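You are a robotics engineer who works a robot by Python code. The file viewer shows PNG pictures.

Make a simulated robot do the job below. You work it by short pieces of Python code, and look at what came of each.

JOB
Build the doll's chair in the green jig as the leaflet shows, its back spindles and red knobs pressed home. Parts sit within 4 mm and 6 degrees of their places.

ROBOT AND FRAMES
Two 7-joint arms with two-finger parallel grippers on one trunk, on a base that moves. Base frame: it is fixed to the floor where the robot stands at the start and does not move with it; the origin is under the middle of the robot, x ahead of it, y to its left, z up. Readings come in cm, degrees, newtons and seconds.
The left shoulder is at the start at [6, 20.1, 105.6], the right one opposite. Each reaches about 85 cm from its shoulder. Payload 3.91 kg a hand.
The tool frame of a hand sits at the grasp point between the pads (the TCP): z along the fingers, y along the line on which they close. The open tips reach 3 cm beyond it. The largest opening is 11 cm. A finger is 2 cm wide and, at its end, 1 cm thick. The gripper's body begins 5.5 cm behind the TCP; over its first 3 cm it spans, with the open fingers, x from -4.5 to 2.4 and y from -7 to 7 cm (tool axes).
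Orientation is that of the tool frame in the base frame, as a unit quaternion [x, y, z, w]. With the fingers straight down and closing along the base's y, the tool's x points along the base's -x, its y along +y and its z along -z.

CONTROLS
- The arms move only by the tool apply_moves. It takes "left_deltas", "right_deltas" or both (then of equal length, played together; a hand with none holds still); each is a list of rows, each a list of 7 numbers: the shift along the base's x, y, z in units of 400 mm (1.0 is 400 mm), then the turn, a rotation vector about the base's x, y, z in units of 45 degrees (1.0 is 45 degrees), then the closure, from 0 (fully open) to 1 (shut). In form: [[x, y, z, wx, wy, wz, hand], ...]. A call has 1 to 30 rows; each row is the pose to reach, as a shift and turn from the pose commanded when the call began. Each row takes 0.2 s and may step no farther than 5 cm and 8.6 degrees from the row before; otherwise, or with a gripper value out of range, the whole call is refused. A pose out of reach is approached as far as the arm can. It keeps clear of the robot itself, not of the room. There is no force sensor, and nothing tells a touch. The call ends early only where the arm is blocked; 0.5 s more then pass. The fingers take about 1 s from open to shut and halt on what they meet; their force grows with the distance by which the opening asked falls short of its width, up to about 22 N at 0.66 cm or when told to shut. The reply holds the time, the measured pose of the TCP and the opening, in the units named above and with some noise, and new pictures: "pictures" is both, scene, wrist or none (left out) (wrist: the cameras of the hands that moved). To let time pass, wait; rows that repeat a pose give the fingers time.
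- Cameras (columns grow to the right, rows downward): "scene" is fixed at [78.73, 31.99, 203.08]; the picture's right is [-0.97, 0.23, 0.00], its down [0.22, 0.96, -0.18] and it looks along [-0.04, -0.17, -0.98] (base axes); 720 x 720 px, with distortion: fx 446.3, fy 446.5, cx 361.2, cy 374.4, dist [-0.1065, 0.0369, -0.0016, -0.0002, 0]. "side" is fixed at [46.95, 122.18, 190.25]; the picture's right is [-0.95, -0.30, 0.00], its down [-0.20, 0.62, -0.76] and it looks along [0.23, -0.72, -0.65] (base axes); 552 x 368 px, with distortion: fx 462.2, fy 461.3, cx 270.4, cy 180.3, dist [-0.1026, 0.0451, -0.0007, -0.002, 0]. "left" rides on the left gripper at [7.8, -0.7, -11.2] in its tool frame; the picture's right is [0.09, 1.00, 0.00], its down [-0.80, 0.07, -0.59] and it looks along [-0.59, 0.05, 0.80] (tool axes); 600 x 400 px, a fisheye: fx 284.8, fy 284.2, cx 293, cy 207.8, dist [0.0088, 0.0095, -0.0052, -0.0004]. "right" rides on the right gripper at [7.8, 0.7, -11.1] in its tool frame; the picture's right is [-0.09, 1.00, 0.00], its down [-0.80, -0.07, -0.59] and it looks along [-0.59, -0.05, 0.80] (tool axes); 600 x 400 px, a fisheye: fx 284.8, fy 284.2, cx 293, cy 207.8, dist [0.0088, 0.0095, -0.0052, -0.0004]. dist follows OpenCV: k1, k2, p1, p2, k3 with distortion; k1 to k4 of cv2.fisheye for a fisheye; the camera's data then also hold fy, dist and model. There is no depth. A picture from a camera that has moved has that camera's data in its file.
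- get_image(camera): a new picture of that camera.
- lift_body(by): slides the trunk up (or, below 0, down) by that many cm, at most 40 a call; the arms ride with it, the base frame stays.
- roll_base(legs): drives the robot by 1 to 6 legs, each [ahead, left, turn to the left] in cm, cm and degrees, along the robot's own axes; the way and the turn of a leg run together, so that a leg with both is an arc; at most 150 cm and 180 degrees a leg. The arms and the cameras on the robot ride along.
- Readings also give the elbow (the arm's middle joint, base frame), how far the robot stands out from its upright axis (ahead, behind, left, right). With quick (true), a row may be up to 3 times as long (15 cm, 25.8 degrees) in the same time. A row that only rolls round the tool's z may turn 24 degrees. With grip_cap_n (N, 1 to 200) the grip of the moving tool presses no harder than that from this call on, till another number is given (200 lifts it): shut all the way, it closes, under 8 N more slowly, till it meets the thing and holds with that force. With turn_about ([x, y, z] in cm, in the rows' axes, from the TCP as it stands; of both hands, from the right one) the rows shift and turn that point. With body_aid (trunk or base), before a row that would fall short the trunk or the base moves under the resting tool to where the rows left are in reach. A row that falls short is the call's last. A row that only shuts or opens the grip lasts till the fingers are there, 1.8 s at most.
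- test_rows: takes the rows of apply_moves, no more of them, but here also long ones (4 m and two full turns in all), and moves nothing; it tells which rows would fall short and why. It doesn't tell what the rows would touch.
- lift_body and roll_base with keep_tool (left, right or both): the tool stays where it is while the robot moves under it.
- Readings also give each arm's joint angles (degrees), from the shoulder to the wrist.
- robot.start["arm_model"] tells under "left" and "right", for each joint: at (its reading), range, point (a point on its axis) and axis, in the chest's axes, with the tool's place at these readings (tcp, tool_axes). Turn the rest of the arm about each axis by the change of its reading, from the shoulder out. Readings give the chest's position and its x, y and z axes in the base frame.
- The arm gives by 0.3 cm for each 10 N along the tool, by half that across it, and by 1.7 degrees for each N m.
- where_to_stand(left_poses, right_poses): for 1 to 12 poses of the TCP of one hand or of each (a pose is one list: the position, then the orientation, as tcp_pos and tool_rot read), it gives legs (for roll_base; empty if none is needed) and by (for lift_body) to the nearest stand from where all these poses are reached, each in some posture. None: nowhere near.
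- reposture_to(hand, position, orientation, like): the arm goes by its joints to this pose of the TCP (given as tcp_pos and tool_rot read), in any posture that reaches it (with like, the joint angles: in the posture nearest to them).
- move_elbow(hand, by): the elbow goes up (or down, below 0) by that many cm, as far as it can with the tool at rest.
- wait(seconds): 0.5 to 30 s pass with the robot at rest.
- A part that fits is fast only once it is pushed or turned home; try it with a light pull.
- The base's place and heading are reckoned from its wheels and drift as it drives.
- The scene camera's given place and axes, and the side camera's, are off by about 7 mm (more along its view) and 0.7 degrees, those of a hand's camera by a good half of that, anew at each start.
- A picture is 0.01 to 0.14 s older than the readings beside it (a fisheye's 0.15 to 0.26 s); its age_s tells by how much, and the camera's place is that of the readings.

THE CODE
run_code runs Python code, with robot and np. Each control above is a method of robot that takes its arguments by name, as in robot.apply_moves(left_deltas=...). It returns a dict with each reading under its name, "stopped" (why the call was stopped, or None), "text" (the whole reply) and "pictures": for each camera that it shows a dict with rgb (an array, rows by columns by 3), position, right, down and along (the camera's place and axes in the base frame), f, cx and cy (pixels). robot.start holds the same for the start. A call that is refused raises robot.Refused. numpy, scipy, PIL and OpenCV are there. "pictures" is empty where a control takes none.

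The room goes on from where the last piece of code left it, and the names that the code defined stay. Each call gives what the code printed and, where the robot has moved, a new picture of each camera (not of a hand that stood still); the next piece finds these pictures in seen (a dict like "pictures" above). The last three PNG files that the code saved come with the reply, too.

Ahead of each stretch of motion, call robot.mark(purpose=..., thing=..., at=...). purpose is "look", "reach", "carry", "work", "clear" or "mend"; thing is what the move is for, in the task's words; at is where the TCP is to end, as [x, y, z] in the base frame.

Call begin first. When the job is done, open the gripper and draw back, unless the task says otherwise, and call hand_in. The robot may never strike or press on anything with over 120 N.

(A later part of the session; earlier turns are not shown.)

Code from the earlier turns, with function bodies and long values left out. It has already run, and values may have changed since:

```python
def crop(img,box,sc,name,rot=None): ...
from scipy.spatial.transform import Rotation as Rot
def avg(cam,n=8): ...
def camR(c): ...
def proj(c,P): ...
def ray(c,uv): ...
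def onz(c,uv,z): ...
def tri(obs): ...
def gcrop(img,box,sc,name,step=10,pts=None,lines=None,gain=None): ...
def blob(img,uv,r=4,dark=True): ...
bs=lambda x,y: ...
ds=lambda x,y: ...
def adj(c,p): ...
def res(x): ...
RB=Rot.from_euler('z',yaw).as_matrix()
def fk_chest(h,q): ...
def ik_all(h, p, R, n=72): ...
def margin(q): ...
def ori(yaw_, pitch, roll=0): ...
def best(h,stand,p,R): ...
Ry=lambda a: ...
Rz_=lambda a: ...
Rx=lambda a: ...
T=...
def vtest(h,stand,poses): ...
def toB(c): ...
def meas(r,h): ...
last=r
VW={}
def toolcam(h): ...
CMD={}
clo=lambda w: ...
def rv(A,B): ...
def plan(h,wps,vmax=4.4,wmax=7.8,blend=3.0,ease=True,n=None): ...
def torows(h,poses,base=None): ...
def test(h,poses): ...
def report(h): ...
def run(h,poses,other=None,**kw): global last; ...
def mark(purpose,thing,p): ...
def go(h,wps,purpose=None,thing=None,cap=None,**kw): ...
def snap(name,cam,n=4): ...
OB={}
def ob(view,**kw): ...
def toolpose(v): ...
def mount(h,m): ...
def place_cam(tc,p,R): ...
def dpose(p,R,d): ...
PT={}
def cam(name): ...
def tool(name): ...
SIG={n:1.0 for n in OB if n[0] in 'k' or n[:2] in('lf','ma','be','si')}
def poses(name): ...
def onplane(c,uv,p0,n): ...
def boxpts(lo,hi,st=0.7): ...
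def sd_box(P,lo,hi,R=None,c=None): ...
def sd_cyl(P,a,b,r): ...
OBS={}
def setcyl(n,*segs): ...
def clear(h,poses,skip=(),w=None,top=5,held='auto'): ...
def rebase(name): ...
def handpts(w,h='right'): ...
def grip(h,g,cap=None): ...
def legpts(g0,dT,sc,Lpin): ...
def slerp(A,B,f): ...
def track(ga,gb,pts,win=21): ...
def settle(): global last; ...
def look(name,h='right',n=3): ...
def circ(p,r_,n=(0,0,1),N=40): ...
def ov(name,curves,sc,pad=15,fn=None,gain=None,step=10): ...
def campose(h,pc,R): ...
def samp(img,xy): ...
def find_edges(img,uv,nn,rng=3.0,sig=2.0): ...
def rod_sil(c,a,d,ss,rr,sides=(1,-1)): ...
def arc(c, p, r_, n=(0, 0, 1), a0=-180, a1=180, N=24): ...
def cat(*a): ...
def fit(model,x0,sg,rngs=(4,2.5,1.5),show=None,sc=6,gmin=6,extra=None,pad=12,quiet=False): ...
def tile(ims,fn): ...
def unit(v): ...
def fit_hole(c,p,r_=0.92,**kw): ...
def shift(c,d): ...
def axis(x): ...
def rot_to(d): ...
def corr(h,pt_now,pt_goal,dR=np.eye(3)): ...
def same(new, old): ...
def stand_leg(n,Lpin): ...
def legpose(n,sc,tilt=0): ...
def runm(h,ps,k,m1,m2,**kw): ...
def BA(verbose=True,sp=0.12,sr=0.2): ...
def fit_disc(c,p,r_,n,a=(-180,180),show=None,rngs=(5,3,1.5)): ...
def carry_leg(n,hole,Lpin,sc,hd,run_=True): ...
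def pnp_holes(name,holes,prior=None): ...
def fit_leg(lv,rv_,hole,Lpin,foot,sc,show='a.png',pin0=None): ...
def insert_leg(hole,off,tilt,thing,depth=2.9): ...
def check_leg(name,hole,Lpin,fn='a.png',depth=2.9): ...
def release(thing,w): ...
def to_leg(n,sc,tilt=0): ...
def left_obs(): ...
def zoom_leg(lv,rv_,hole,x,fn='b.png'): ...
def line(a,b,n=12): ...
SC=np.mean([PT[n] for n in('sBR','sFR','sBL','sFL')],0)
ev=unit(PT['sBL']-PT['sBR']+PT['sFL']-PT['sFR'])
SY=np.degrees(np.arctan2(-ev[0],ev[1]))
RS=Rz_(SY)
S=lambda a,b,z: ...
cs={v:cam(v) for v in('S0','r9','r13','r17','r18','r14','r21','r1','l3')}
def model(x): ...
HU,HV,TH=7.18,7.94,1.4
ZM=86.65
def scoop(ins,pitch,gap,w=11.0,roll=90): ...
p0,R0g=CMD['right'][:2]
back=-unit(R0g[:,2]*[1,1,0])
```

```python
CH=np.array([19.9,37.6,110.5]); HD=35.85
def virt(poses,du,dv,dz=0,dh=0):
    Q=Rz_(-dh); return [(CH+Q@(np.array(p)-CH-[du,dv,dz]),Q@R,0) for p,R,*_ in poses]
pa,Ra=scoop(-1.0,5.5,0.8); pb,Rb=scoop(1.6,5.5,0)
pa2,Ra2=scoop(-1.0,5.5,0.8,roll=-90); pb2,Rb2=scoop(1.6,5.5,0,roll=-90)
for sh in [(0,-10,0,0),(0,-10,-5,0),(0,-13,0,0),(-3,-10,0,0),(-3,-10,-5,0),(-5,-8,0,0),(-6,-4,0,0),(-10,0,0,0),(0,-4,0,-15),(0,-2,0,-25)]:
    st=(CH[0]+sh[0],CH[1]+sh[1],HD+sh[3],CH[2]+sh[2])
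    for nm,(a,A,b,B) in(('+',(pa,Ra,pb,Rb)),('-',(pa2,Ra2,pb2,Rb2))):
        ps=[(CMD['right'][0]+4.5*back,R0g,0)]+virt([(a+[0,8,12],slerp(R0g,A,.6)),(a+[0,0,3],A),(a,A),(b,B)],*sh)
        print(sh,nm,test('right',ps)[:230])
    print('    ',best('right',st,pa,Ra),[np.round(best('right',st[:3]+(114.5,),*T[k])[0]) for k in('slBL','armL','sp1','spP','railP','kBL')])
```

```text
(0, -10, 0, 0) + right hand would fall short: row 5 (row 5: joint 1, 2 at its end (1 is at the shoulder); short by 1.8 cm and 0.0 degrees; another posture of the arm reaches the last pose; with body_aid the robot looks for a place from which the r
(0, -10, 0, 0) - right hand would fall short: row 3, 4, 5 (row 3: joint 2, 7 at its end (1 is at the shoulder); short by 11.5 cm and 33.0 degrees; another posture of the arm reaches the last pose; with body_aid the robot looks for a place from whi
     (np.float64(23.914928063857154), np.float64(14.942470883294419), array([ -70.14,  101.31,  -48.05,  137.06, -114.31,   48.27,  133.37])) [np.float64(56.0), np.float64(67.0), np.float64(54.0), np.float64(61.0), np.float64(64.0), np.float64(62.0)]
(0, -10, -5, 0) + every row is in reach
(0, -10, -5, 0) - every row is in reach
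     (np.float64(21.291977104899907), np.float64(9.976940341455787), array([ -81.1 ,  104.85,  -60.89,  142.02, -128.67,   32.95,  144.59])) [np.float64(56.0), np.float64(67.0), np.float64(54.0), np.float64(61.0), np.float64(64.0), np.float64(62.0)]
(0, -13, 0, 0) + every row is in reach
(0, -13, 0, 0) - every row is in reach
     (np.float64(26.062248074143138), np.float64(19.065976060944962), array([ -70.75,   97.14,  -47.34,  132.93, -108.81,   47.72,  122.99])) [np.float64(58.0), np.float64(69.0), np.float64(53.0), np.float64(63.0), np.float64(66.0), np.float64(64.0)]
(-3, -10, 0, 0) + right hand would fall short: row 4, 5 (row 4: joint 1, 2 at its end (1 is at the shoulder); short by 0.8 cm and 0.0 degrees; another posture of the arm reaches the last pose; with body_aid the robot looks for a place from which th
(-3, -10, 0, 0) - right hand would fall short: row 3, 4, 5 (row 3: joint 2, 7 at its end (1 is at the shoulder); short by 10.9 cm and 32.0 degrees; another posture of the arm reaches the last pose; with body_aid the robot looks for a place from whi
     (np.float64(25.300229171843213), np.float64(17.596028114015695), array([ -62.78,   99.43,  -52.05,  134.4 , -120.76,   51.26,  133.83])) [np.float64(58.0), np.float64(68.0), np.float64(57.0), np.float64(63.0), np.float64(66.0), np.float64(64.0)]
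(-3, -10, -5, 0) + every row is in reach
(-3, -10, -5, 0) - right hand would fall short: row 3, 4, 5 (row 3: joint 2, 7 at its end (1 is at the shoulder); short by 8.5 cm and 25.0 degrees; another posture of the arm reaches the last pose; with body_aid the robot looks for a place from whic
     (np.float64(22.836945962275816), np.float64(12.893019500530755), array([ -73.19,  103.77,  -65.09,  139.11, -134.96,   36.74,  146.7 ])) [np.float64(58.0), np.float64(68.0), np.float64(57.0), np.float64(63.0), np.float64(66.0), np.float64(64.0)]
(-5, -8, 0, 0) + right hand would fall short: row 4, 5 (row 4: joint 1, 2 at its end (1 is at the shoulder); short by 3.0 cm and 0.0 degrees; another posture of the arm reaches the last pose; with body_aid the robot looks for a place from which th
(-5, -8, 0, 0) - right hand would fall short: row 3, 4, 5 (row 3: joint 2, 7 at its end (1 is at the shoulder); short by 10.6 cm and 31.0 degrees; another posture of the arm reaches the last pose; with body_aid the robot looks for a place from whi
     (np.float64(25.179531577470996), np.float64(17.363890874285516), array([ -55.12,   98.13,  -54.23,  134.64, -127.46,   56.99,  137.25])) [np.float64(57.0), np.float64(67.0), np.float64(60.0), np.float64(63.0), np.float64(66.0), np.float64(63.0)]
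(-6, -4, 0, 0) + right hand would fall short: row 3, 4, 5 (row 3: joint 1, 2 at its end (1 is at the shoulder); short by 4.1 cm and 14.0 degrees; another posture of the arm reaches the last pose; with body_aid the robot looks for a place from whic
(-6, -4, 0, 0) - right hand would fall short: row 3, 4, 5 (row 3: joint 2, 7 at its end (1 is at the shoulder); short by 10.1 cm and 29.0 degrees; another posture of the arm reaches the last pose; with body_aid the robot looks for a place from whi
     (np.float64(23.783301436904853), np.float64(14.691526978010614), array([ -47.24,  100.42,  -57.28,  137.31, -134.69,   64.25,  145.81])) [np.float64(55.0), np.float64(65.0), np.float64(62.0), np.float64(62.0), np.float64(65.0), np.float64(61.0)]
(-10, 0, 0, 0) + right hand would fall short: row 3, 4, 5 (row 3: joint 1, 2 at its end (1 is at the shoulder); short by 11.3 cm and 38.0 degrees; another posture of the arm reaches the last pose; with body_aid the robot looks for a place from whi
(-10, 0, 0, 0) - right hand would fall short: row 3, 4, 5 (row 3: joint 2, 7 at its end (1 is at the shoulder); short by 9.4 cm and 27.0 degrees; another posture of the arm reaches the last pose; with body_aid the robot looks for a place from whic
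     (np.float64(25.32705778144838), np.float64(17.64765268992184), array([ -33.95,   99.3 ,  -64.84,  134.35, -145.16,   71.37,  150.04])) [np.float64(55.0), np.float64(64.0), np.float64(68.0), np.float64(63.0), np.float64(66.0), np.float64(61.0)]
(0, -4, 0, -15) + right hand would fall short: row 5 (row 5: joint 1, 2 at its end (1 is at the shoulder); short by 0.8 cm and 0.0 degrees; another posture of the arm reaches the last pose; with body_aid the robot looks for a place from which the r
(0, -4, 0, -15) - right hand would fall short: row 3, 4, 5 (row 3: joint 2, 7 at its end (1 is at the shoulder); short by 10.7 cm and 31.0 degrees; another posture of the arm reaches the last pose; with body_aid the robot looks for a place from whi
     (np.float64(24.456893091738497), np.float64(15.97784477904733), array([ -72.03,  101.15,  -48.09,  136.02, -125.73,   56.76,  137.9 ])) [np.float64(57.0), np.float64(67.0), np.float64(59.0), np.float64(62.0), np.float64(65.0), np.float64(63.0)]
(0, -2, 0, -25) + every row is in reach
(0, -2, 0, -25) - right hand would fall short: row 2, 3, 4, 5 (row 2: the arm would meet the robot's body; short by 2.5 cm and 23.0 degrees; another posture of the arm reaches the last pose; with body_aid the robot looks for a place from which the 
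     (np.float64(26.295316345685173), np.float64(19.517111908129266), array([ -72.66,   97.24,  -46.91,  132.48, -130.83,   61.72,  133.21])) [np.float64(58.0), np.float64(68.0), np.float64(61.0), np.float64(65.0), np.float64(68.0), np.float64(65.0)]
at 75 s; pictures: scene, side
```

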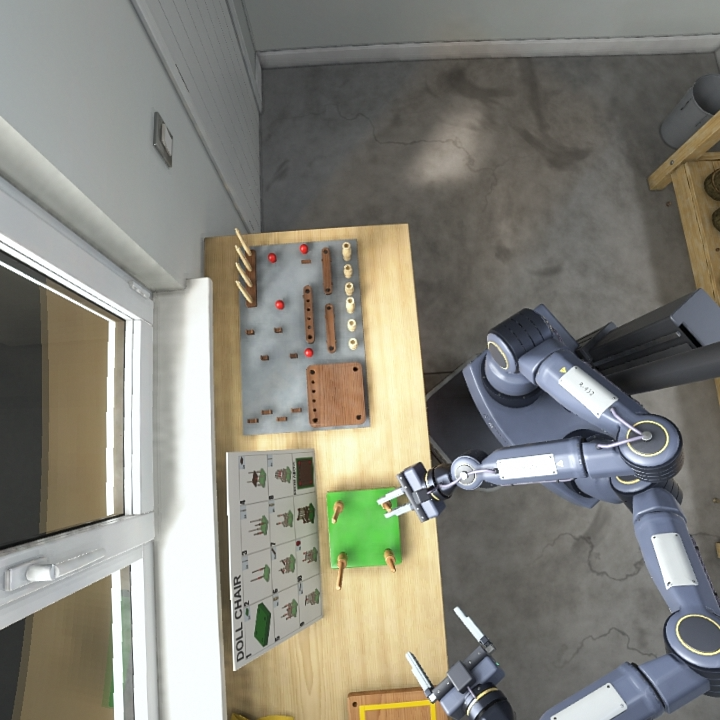

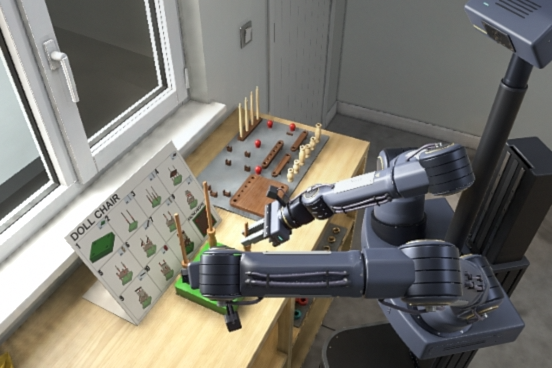

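```python
Rm=ori(0,12,90)
w1=[(p0+4.5*back+[0,0,1],R0g),((61.5,52,105),slerp(R0g,Rm,0.5),clo(6)),((63.5,50,103),Rm,0)]
ps1=plan('right',w1,blend=2.5); clear('right',ps1); print(test('right',ps1))
for dv in(-14,-16,-18,-20):
  for dz in(0,):
    ex=virt([(pa+[0,0,3],Ra),(pa,Ra),(pa+[-2,0,-2],Ra),(pb+[2,0,-2],Rb),(pb+[0,0,-3],ori(0,17,90)),(pb+[-3,0,18],ori(0,0,90))],0,dv,dz)
    print(dv,dz,robot.test_rows(right_deltas=torows('right',ps1[::2]+ex))['text'][:250])
```

```text
clear: [(('finger', 'legjFR'), np.float64(0.52), 0), (('body', 'legjFR'), np.float64(5.46), 0), (('finger', 'jig'), np.float64(7.44), 15), (('finger', 'legjBR'), np.float64(9.41), 0), (('finger', 'legjFL'), np.float64(9.59), 0)] rows 16
every row is in reach
-14 0 right hand would fall short: row 11, 12, 13 (row 11: joint 2, 3 at its end (1 is at the shoulder); short by 1.7 cm and 0.0 degrees; another posture of the arm reaches the last pose; with body_aid the robot looks for a place from which the rows are in
-16 0 right hand would fall short: row 11, 12 (row 11: joint 2, 3 at its end (1 is at the shoulder); short by 1.4 cm and 0.0 degrees; another posture of the arm reaches the last pose; with body_aid the robot looks for a place from which the rows are in rea
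-18 0 right hand would fall short: row 11, 12 (row 11: joint 2, 3 at its end (1 is at the shoulder); short by 1.3 cm and 0.0 degrees; another posture of the arm reaches the last pose; with body_aid the robot looks for a place from which the rows are in rea
-20 0 right hand would fall short: row 11, 12 (row 11: joint 2, 3 at its end (1 is at the shoulder); short by 1.1 cm and 0.0 degrees; another posture of the arm reaches the last pose; with body_aid the robot looks for a place from which the rows are in rea
at 75 s; pictures: scene, side
```

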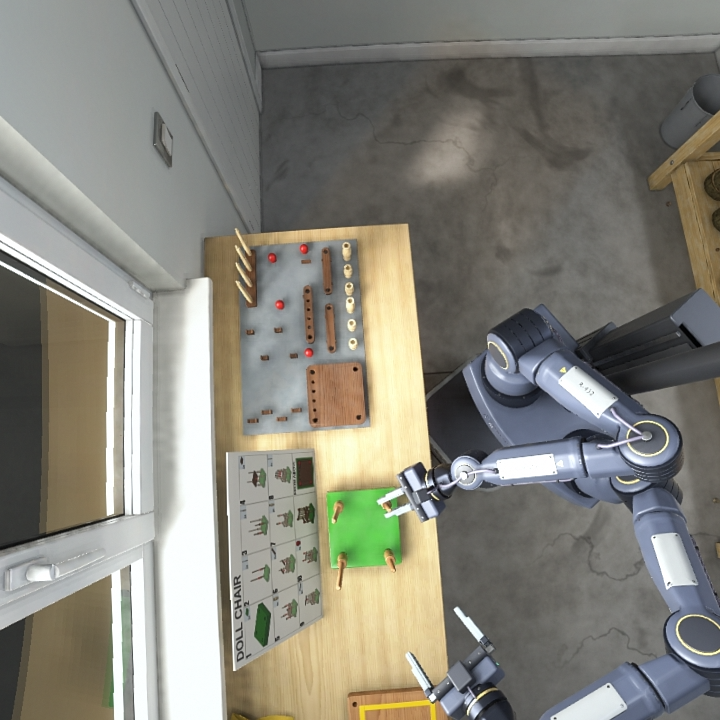

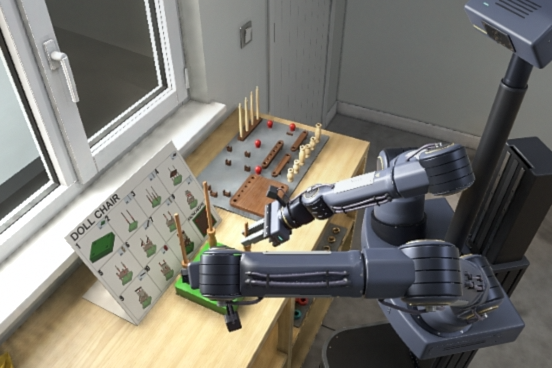

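```python
for dv in(-14,-17):
  for dz in(-4,-6,-8):
    ex=virt([(pa+[0,0,3],Ra),(pa,Ra),(pa+[-2,0,-2],Ra),(pb+[2,0,-2],Rb),(pb+[0,0,-3],ori(0,17,90)),(pb+[-3,0,12],ori(0,0,90))],0,dv,dz)
    print(dv,dz,robot.test_rows(right_deltas=torows('right',ps1[1::2]+ex))['text'][:250])
# pin tops as they stand now, from the scene camera and both hand cameras
snap('S3','scene',8)
tile([gcrop(VW['S3']['rgb'],(320,485,410,600),8,None),gcrop(VW['l12']['rgb'],(200,100,370,250),6,None)],'a.png')
```

```text
-14 -4 every row is in reach
-14 -6 every row is in reach
-14 -8 every row is in reach
-17 -4 every row is in reach
-17 -6 every row is in reach
-17 -8 every row is in reach
at 75 s; pictures: scene, side, a.png
```

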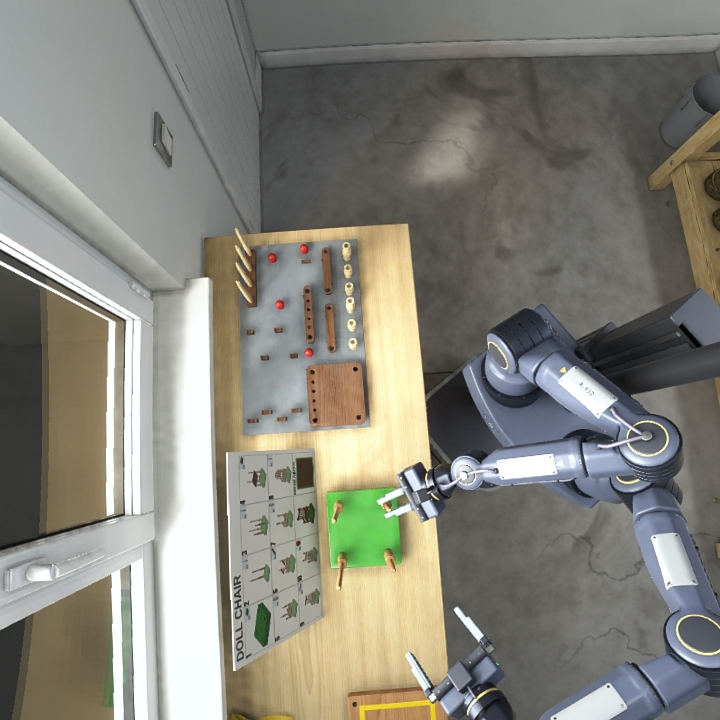

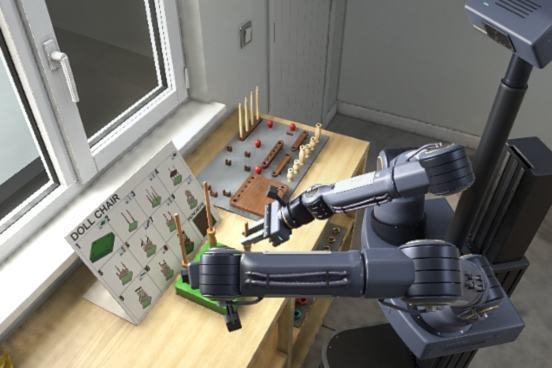

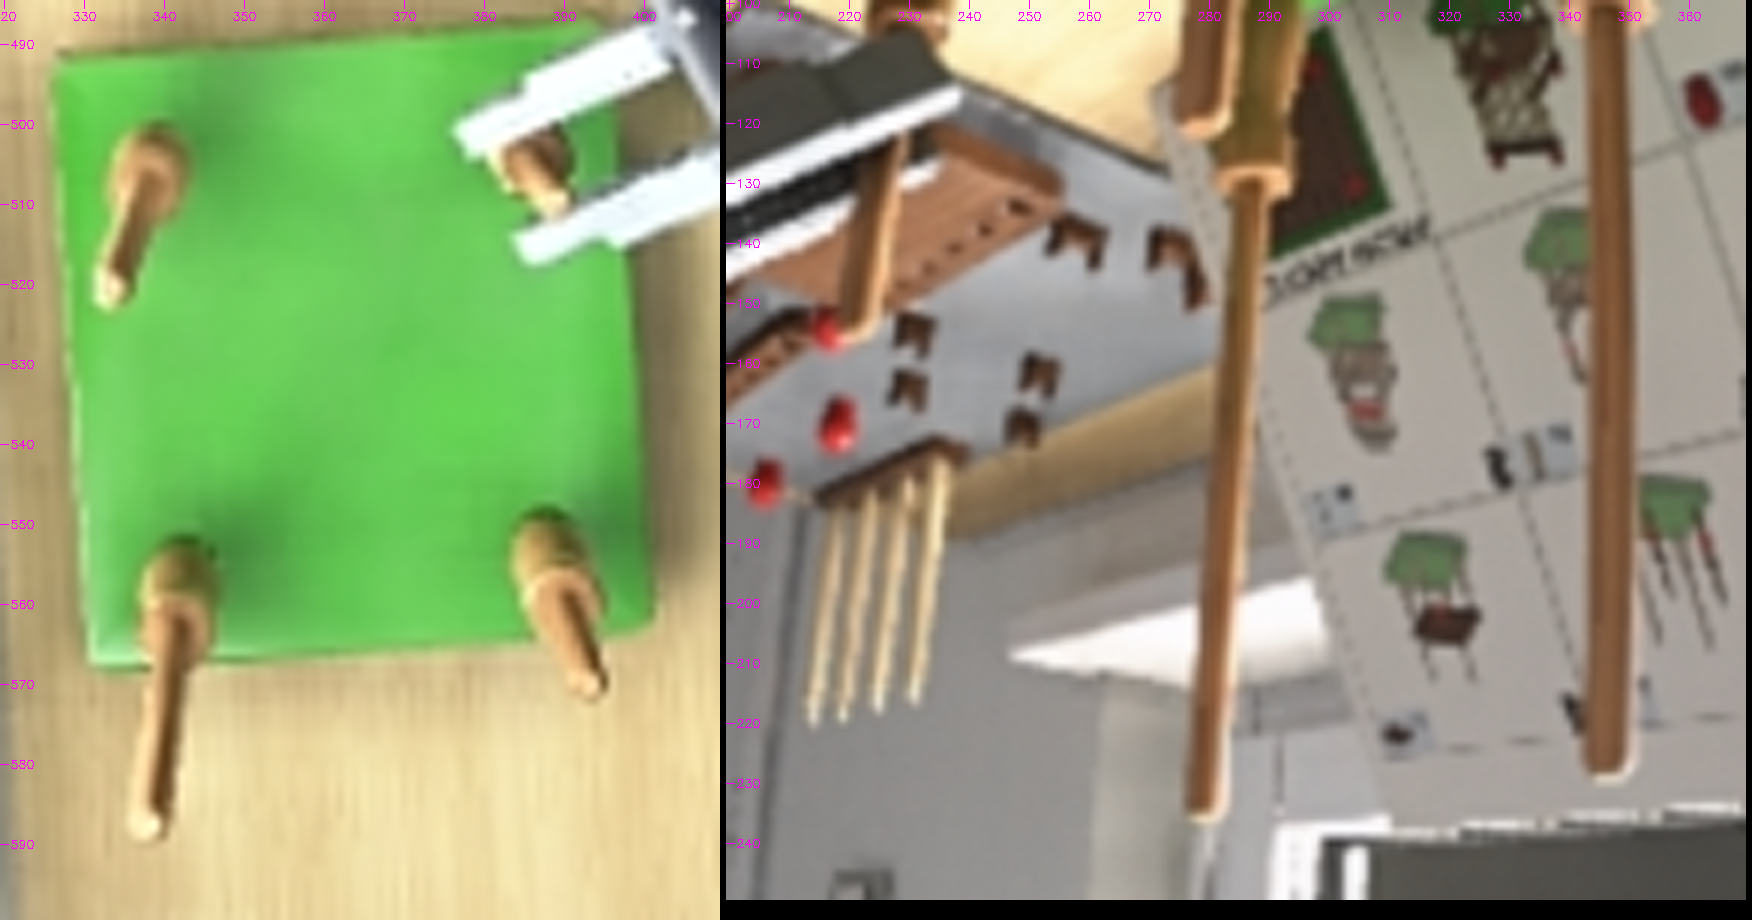

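```python
ob('S0',pBR=(333.2,520.7),pBL=(337.9,587.6),pFL=(393.3,570),pFR=(388.6,509.4))
ob('l3',pBR=(279.3,236.4),pBL=(346.3,229.1),pFL=(278.5,121.6),pFR=(221.3,155.6))
gcrop(VW['r21']['rgb'],(65,60,110,105),12,'a.png',step=5)
for n in('BR','BL','FL','FR'):
    P,e=tri([(cam('S0'),OB['p'+n]['S0']),(cam('l3'),OB['p'+n]['l3'])]); print(n,P,P-PT['j'+n],e)
print(proj(cam('r21'),tri([(cam('S0'),OB['pFL']['S0']),(cam('l3'),OB['pFL']['l3'])])[0]))
```

```text
BR [ 77.74  58.65 115.51] [-0.08  0.16 25.64] [array([ 0.27, -0.24]), array([0.45, 0.09])]
BL [ 77.58  70.88 115.46] [-0.11  0.   25.59] [array([ 0.14, -0.21]), array([0.37, 0.11])]
FL [ 66.66  70.77 106.32] [-0.07  0.05 16.44] [array([-0.08,  0.06]), array([-0.2 , -0.04])]
FR [ 66.85  58.49 106.28] [-0.01  0.1  16.4 ] [array([-0.26,  0.15]), array([-0.46, -0.07])]
[[76.61 76.37]]
at 75 s; pictures: a.png
```

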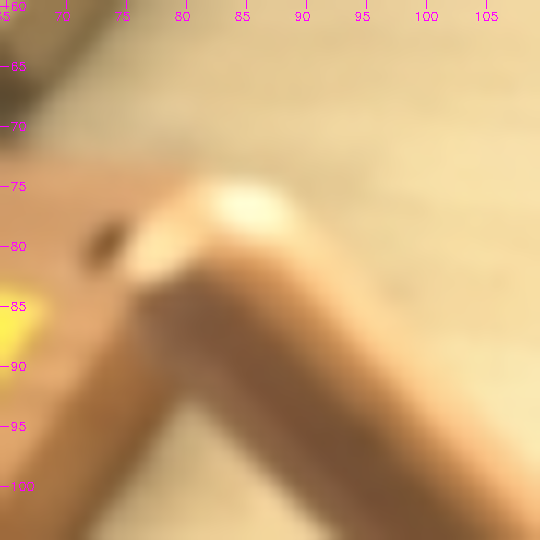

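```python
ob('r21',pFL=(80,78.7)); 
for n in('pBR','pBL','pFL','pFR'): SIG[n]=0.6
FRM=[np.eye(3),np.zeros(3)]
def toB(c):
    c=dict(c); A=FRM[0]@RB.T
    for k in('position','right','down','along'): c[k]=A@np.array(c[k])
    c['position']=c['position']+FRM[1]; return c
def toB_fixed(c):
    c=dict(c)
    for k in('position','right','down','along'): c[k]=np.array(c[k])@RB
    return c
def meas(r,h):
    A=FRM[0]@RB.T; return A@np.array(r[h+'_tcp_pos'])+FRM[1], A@Rot.from_quat(r[h+'_tool_rot']).as_matrix()
def torows(h,poses,base=None):
    p0,R0_=(base or CMD[h])[:2]; A=RB@FRM[0].T
    return [[float(v) for v in list(A@(p-p0)/40)+list(A@rv(R,R0_)/45)+[g]] for p,R,g in poses]
def mark(purpose,thing,p): robot.mark(purpose=purpose,thing=thing,at=[float(round(x,1)) for x in RB@FRM[0].T@(np.array(p)-FRM[1])])
def snap(name,cam_,n=4):
    raw=avg(cam_,n); c=toB(raw) if cam_ in('left','right') else toB_fixed(raw); c['cam']=cam_
    if cam_ in('left','right'):
        c['tp'],c['tR']=meas(last,cam_); c['open']=last[cam_+'_opening']; c['cp'],c['cR']=CMD[cam_][0].copy(),CMD[cam_][1].copy()
    VW[name]=c; return c
def elbow(h='right'): return FRM[0]@RB.T@np.array(last[h+'_elbow'])+FRM[1]
def sidestep(du,dv):
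    global last
    hd=np.radians(last['robot x, y, heading'][2]+0.28); d=RB@FRM[0].T@np.array([du,dv,0]); a=d[0]*np.cos(hd)+d[1]*np.sin(hd); l=-d[0]*np.sin(hd)+d[1]*np.cos(hd)
    last=robot.roll_base(legs=[[float(a),float(l),0.0]]); print(last['robot x, y, heading'],last['chest position'],last['stopped'])
def trunk(by):
    global last
    last=robot.lift_body(by=by); print(last['trunk travel left (down, up)'],last['stopped'])
def resync():
    for h in CMD: CMD[h][0],CMD[h][1]=meas(last,h)
mark('clear','short leg',ps1[-1][0]); run('right',ps1); print(elbow())
snap('l13','left',3); same('l13','l3'); snap('S4','scene',4)
```

```text
right t 79.6 tcp [ 63.45  49.91 102.89] err [-0.05 -0.09 -0.11] [-0.09 -0.09  0.21] open 10.97 q [95.9, -72.1, 125.1, 132.5, 86.0, -38.6, -94.8] stopped None
[ 23.66  48.15 131.2 ]
at 80 s; pictures: scene, right, side
```

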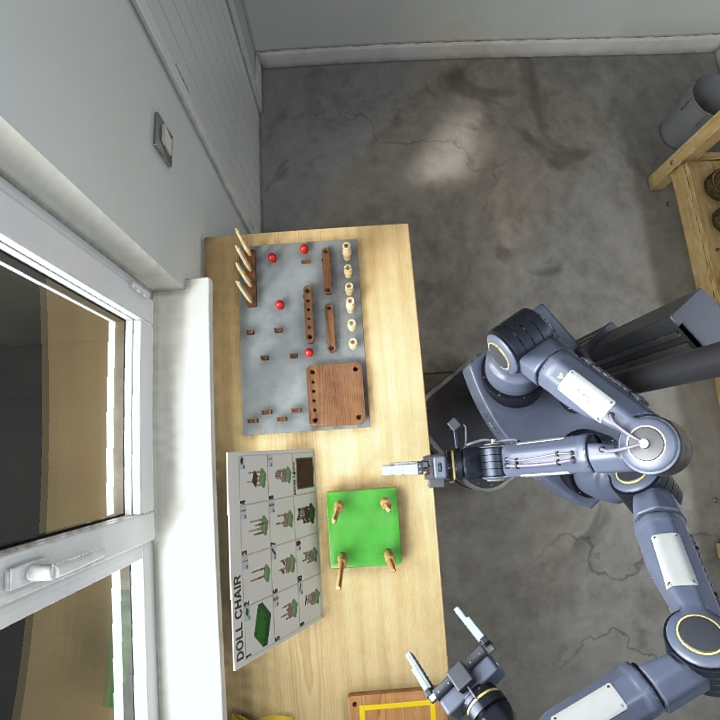

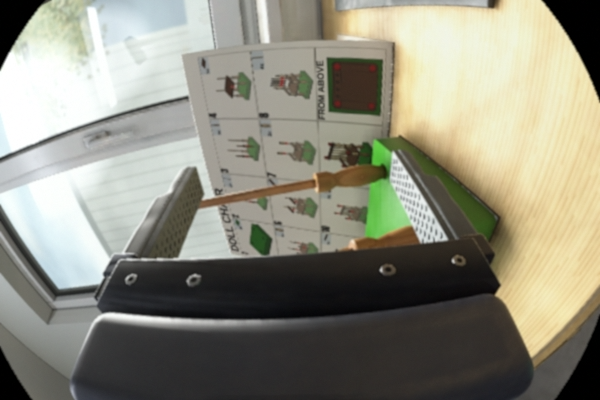

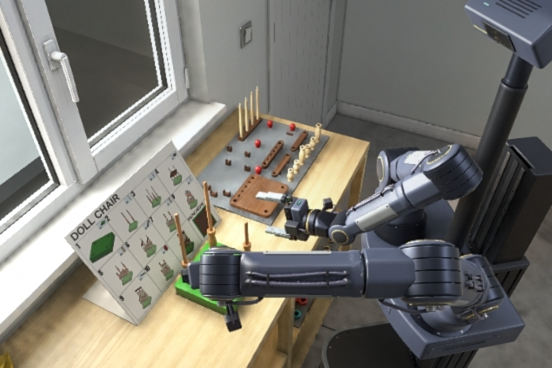

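```python
BA(False)
mark('reach','seat',pa)
sidestep(0,-16); trunk(-5); settle(); resync(); print(CMD['right'][0],CMD['left'][0])
snap('r22','right',4); snap('l14','left',4)
def overlay_pts(name,ns,box,sc,fn=None,gain=None):
    c=cam(name); return gcrop(c['rgb'],box,sc,fn,pts=proj(c,[PT[n] for n in ns]),gain=gain)
ns=[n for n in PT if n[0] in 'jskpa' or n[:2] in('t1','t2','t3','t4','t5','t6','rR','rL','lf','ma')]
_=overlay_pts('r22',ns,(230,0,480,260),5,'a.png'); _=overlay_pts('l14',ns,(180,0,520,270),4,'b.png')
```

```text
[23.02, 18.45, 26.0] [23.15, 18.8, 110.64] None
[-50.0, 9.0] None
[63.48 34.42 97.96] [ 59.45  65.93 113.04]
at 83 s; pictures: scene, right, left, side, a.png, b.png
```

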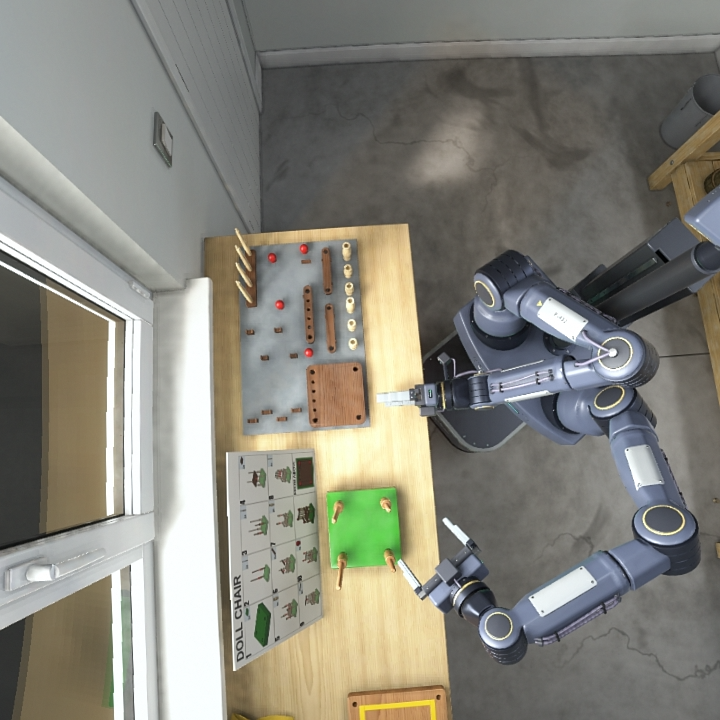

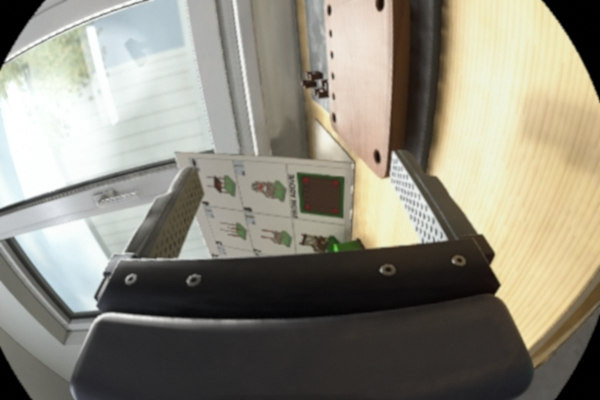

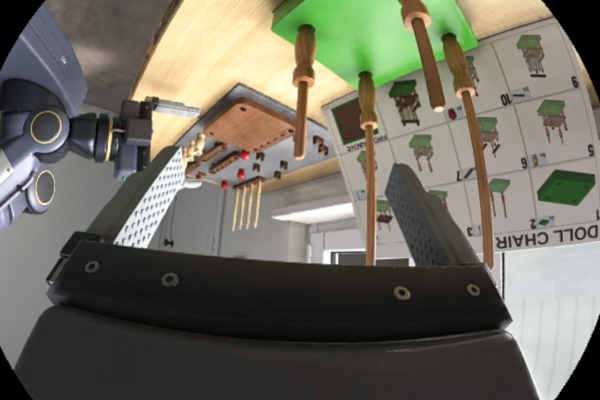

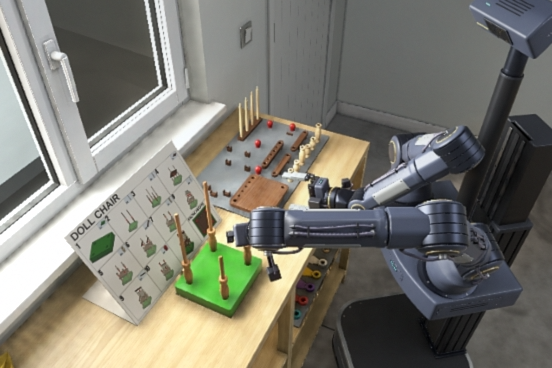

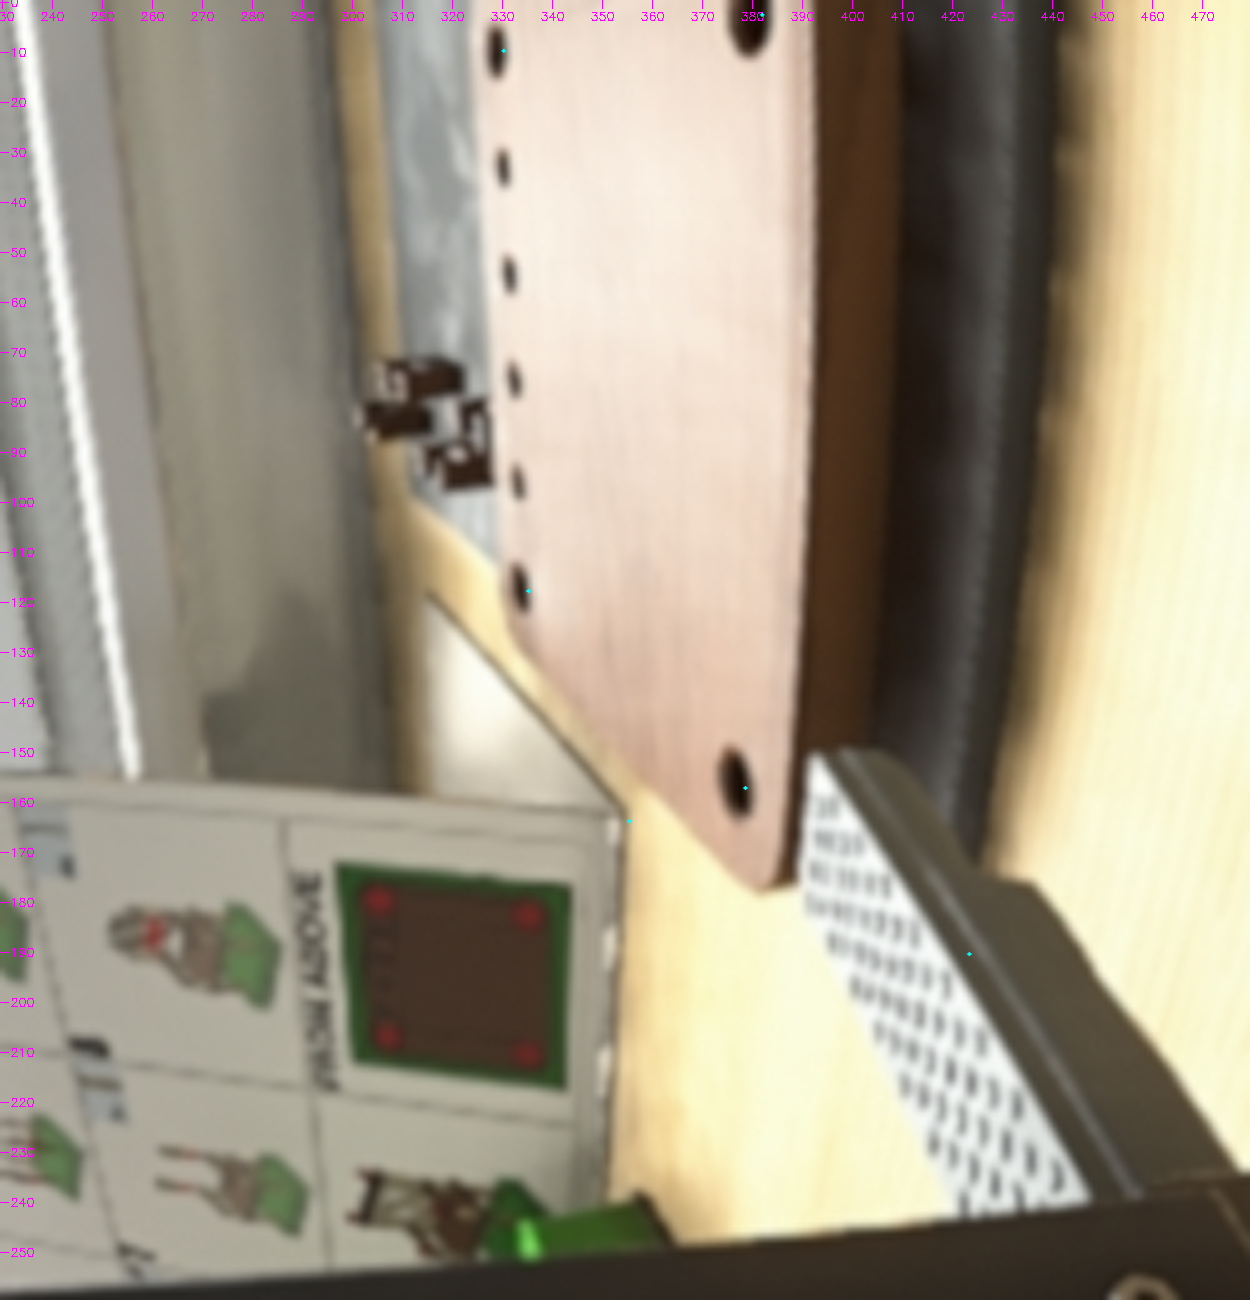

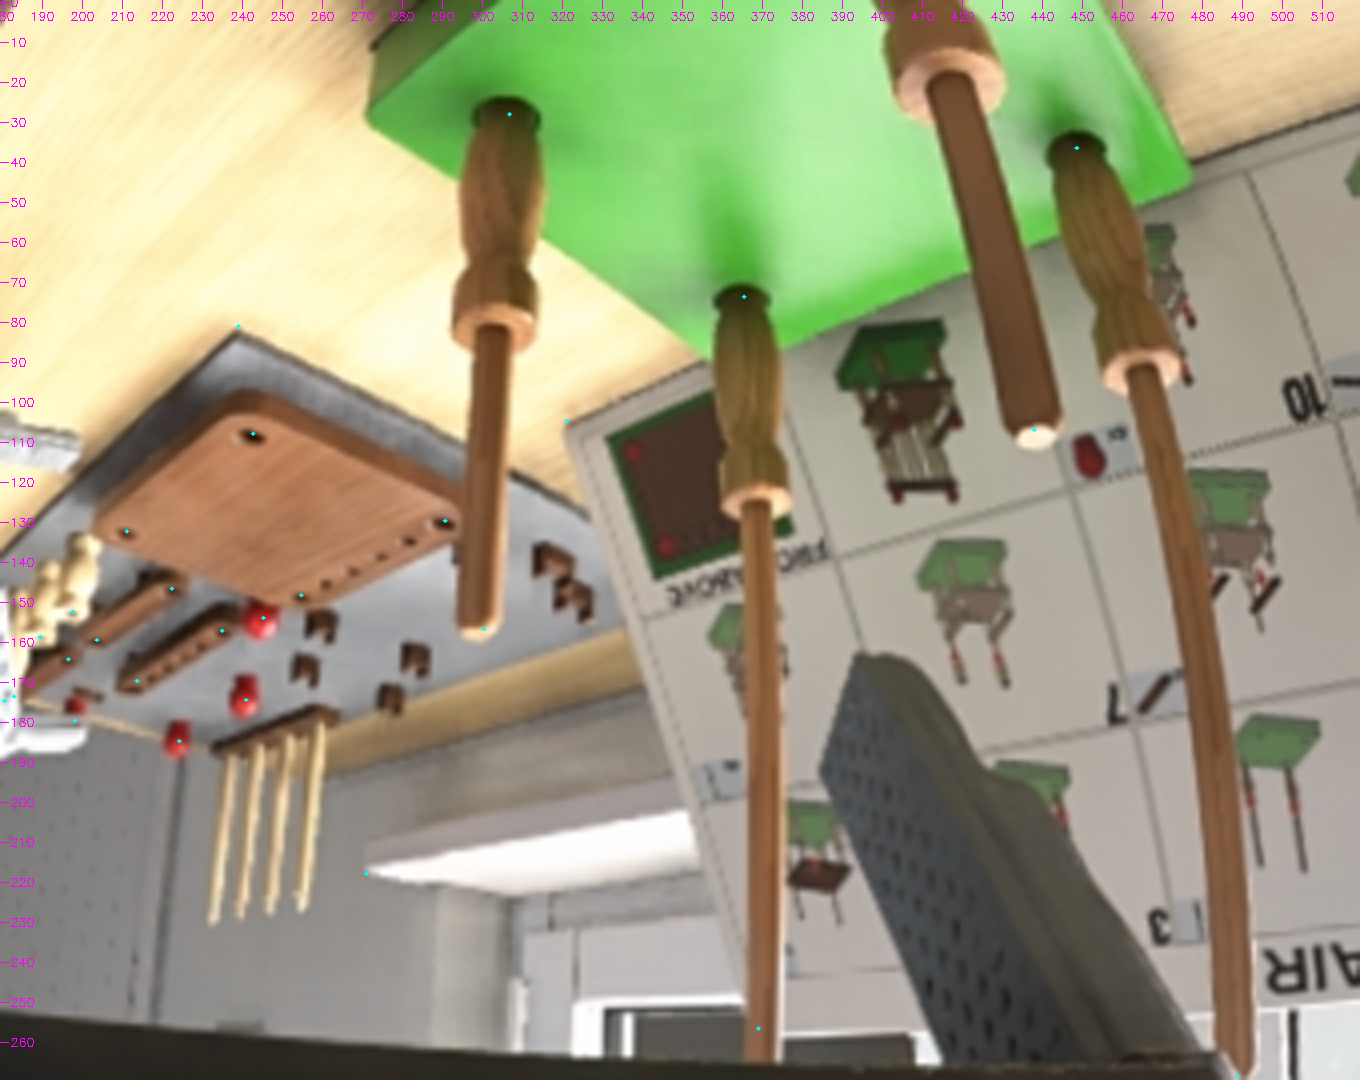

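```python
im=VW['r22']['rgb']
ob('r22',sBR=(328.9,9.8),sBL=(333.6,117.2),sFL=(376.7,156.2),sFR=(379.4,2.3),lfBR=(354.5,162.5)); VW['r22']['loose']=True
c=cam('l14')
ob('l14',pFR=(299.4,157.4),pFL=(438.3,109),sFL=(242.2,108.3),sFR=(210.6,132.9),sBL=(290.2,130.2),sBR=(254,148.5),matFL=(239,82),sill=(270.5,217.8)); VW['l14']['loose']=True
for n in('jFR','jBR','jBL'):
    x=fit(lambda x:[(c,arc(c,PT[n]+[x[0],x[1],0],x[2],(0,0,1),-105,105,20))],[0,0,.88],[1,1,.02],quiet=True,rngs=(2.5,1.5,1.5)); OB[n]['l14']=proj(c,PT[n]+[x[0],x[1],0])[0]
BA(True); print({n:PT[n] for n in('sBR','sFR','sBL','sFL','pBR','pBL','pFL','pFR','jBR','jFL')})
SC=np.mean([PT[n] for n in('sBR','sFR','sBL','sFL')],0); ev=unit(PT['sBL']-PT['sBR']+PT['sFL']-PT['sFR']); SY=np.degrees(np.arctan2(-ev[0],ev[1])); RS=Rz_(SY); print(SC,SY)
rebase('r22'); rebase('l14'); left_obs()
pa,Ra=scoop(-0.7,5.5,0.55)
ps=plan('right',[(pa+[-0.5,0.3,1.2],Ra),(pa,Ra)],vmax=2.5,blend=1); clear('right',ps); print(test('right',ps))
```

```text
D0 36 rms 0.34  {'lfBL': [1.5, 0.7]}
S0 44 rms 0.25  {}
l1 8 rms 0.22 [ 0.01 -0.02 -0.   -0.05  0.02 -0.09] {}
l14 11 rms 0.17 [-0.03  0.07 -0.11 -0.03  0.03  0.18] {}
l3 11 rms 0.26 [-0.01  0.16 -0.07  0.04 -0.03  0.01] {}
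r1 25 rms 0.19 [ 0.04 -0.02  0.06  0.01 -0.09 -0.12] {}
r13 7 rms 0.20 [ 0.01 -0.01  0.06 -0.04 -0.1  -0.02] {}
r14 3 rms 0.32 [-0.04  0.14  0.01  0.07 -0.01  0.03] {}
r17 7 rms 0.12 [ 0.05 -0.05  0.01 -0.09 -0.03  0.05] {}
r18 3 rms 0.04 [-0.03 -0.03  0.   -0.01  0.14  0.32] {}
r2 8 rms 0.15 [ 0.03 -0.12 -0.25  0.07  0.25 -0.15] {}
r21 5 rms 0.19 [-0.08 -0.02  0.06  0.11  0.08 -0.08] {}
r22 5 rms 0.09 [-0.18  0.02 -0.06 -0.05  0.09 -0.04] {}
r5 2 rms 0.84 [ 0.02 -0.22  0.02 -0.07 -0.05 -0.04] {'lfBL': [-0.2, -1.6]}
r9 10 rms 0.16 [ 0.04  0.03 -0.1   0.03 -0.02  0.1 ] {}
{'right': array([-0.1 , -0.13,  0.34, -0.1 , -0.29, -0.11]), 'left': array([-0.86,  0.39,  1.3 , -0.07, -0.14, -0.11]), 'scene': array([-0.17,  1.41, -1.86,  0.52,  0.32,  0.25]), 'side': array([-0.65, -0.8 ,  0.18,  0.38,  0.29, -0.38]), 'scr': array([ 2.39,  2.45,  4.46, -6.4 ])}
{'sBR': array([82.92, 25.29, 89.17]), 'sFR': array([71.93, 25.18, 89.17]), 'sBL': array([82.78, 37.63, 89.16]), 'sFL': array([71.82, 37.55, 89.17]), 'pBR': array([ 77.76,  58.57, 115.5 ]), 'pBL': array([ 77.6 ,  70.83, 115.43]), 'pFL': array([ 66.71,  70.75, 106.2 ]), 'pFR': array([ 66.87,  58.43, 106.18]), 'jBR': array([77.84, 58.46, 89.89]), 'jFL': array([66.74, 70.72, 89.89])}
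[77.36 31.41 89.17] 0.5882714892947992
clear: [(('finger', 'mat'), np.float64(0.55), 3), (('finger', 'seat'), np.float64(0.7), 3), (('finger', 'bench'), np.float64(0.77), 3), (('body', 'bench'), np.float64(2.61), 3), (('wrist', 'bench'), np.float64(4.71), 3)] rows 4
every row is in reach
at 83 s; pictures: scene, side
```

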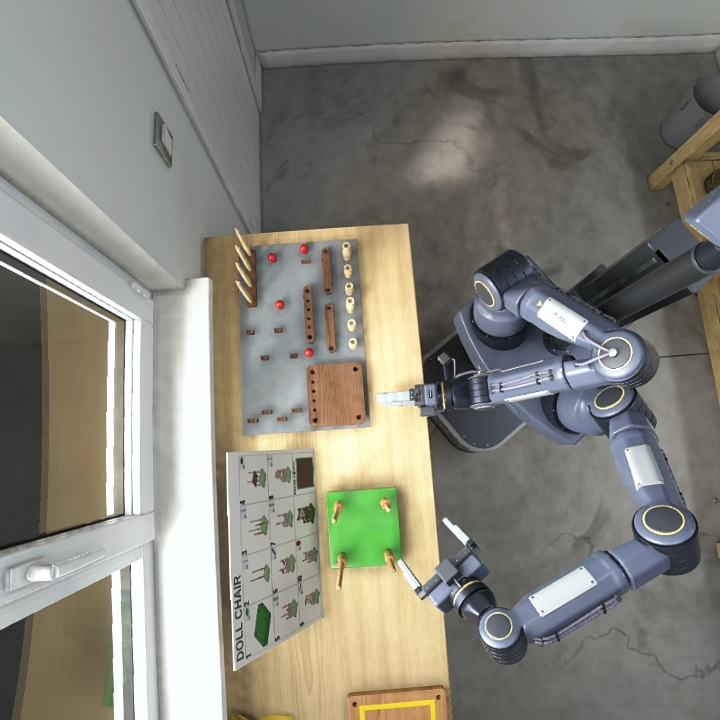

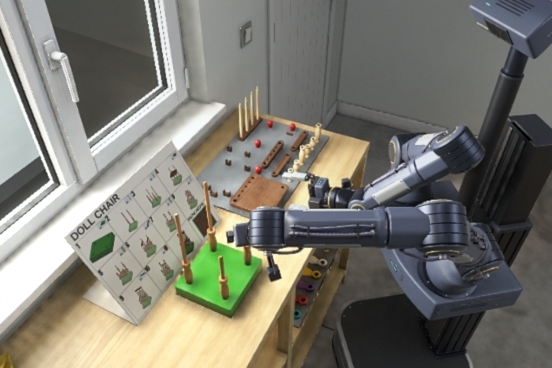

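```python
mark('reach','seat',pa); run('right',ps); print(elbow())
c=look('r23',n=6); snap('l15','left',4); same('l15','l14')
cv=[np.linspace(S(-HU,-6,z),S(-HU,6,z),20) for z in(0,-TH)]+[np.linspace([69.05,25,z],[68.9,39.8,z],20) for z in(ZM,86.3)]+[circ(PT[n],0.7) for n in('sBR','sBL','sFL','sFR')]
gcrop(c['rgb'],(300,0,500,260),5,'a.png',lines=[proj(c,q) for q in cv],gain=0.6)
gcrop(c['rgb'],(300,0,500,260),5,'b.png',gain=0.6)
_=gcrop(VW['l15']['rgb'],(150,70,270,170),9,'c.png',gain=0.8)
```

```text
right t 84.2 tcp [67.3  31.18 93.99] err [ 0.28 -0.12  0.03] [-0.   -0.16  0.12] open 10.97 q [110.2, -82.2, 130.9, 133.3, 70.2, -51.7, -70.6] stopped None
[ 29.73  38.63 120.32]
r23 read-cmd [ 0.25 -0.15  0.08] [-0.12 -0.16  0.11] cam-cmd [ 0.18  0.02 -0.08] [-0.05 -0.2   0.2 ]
at 85 s; pictures: scene, right, side, a.png, b.png, c.png
```

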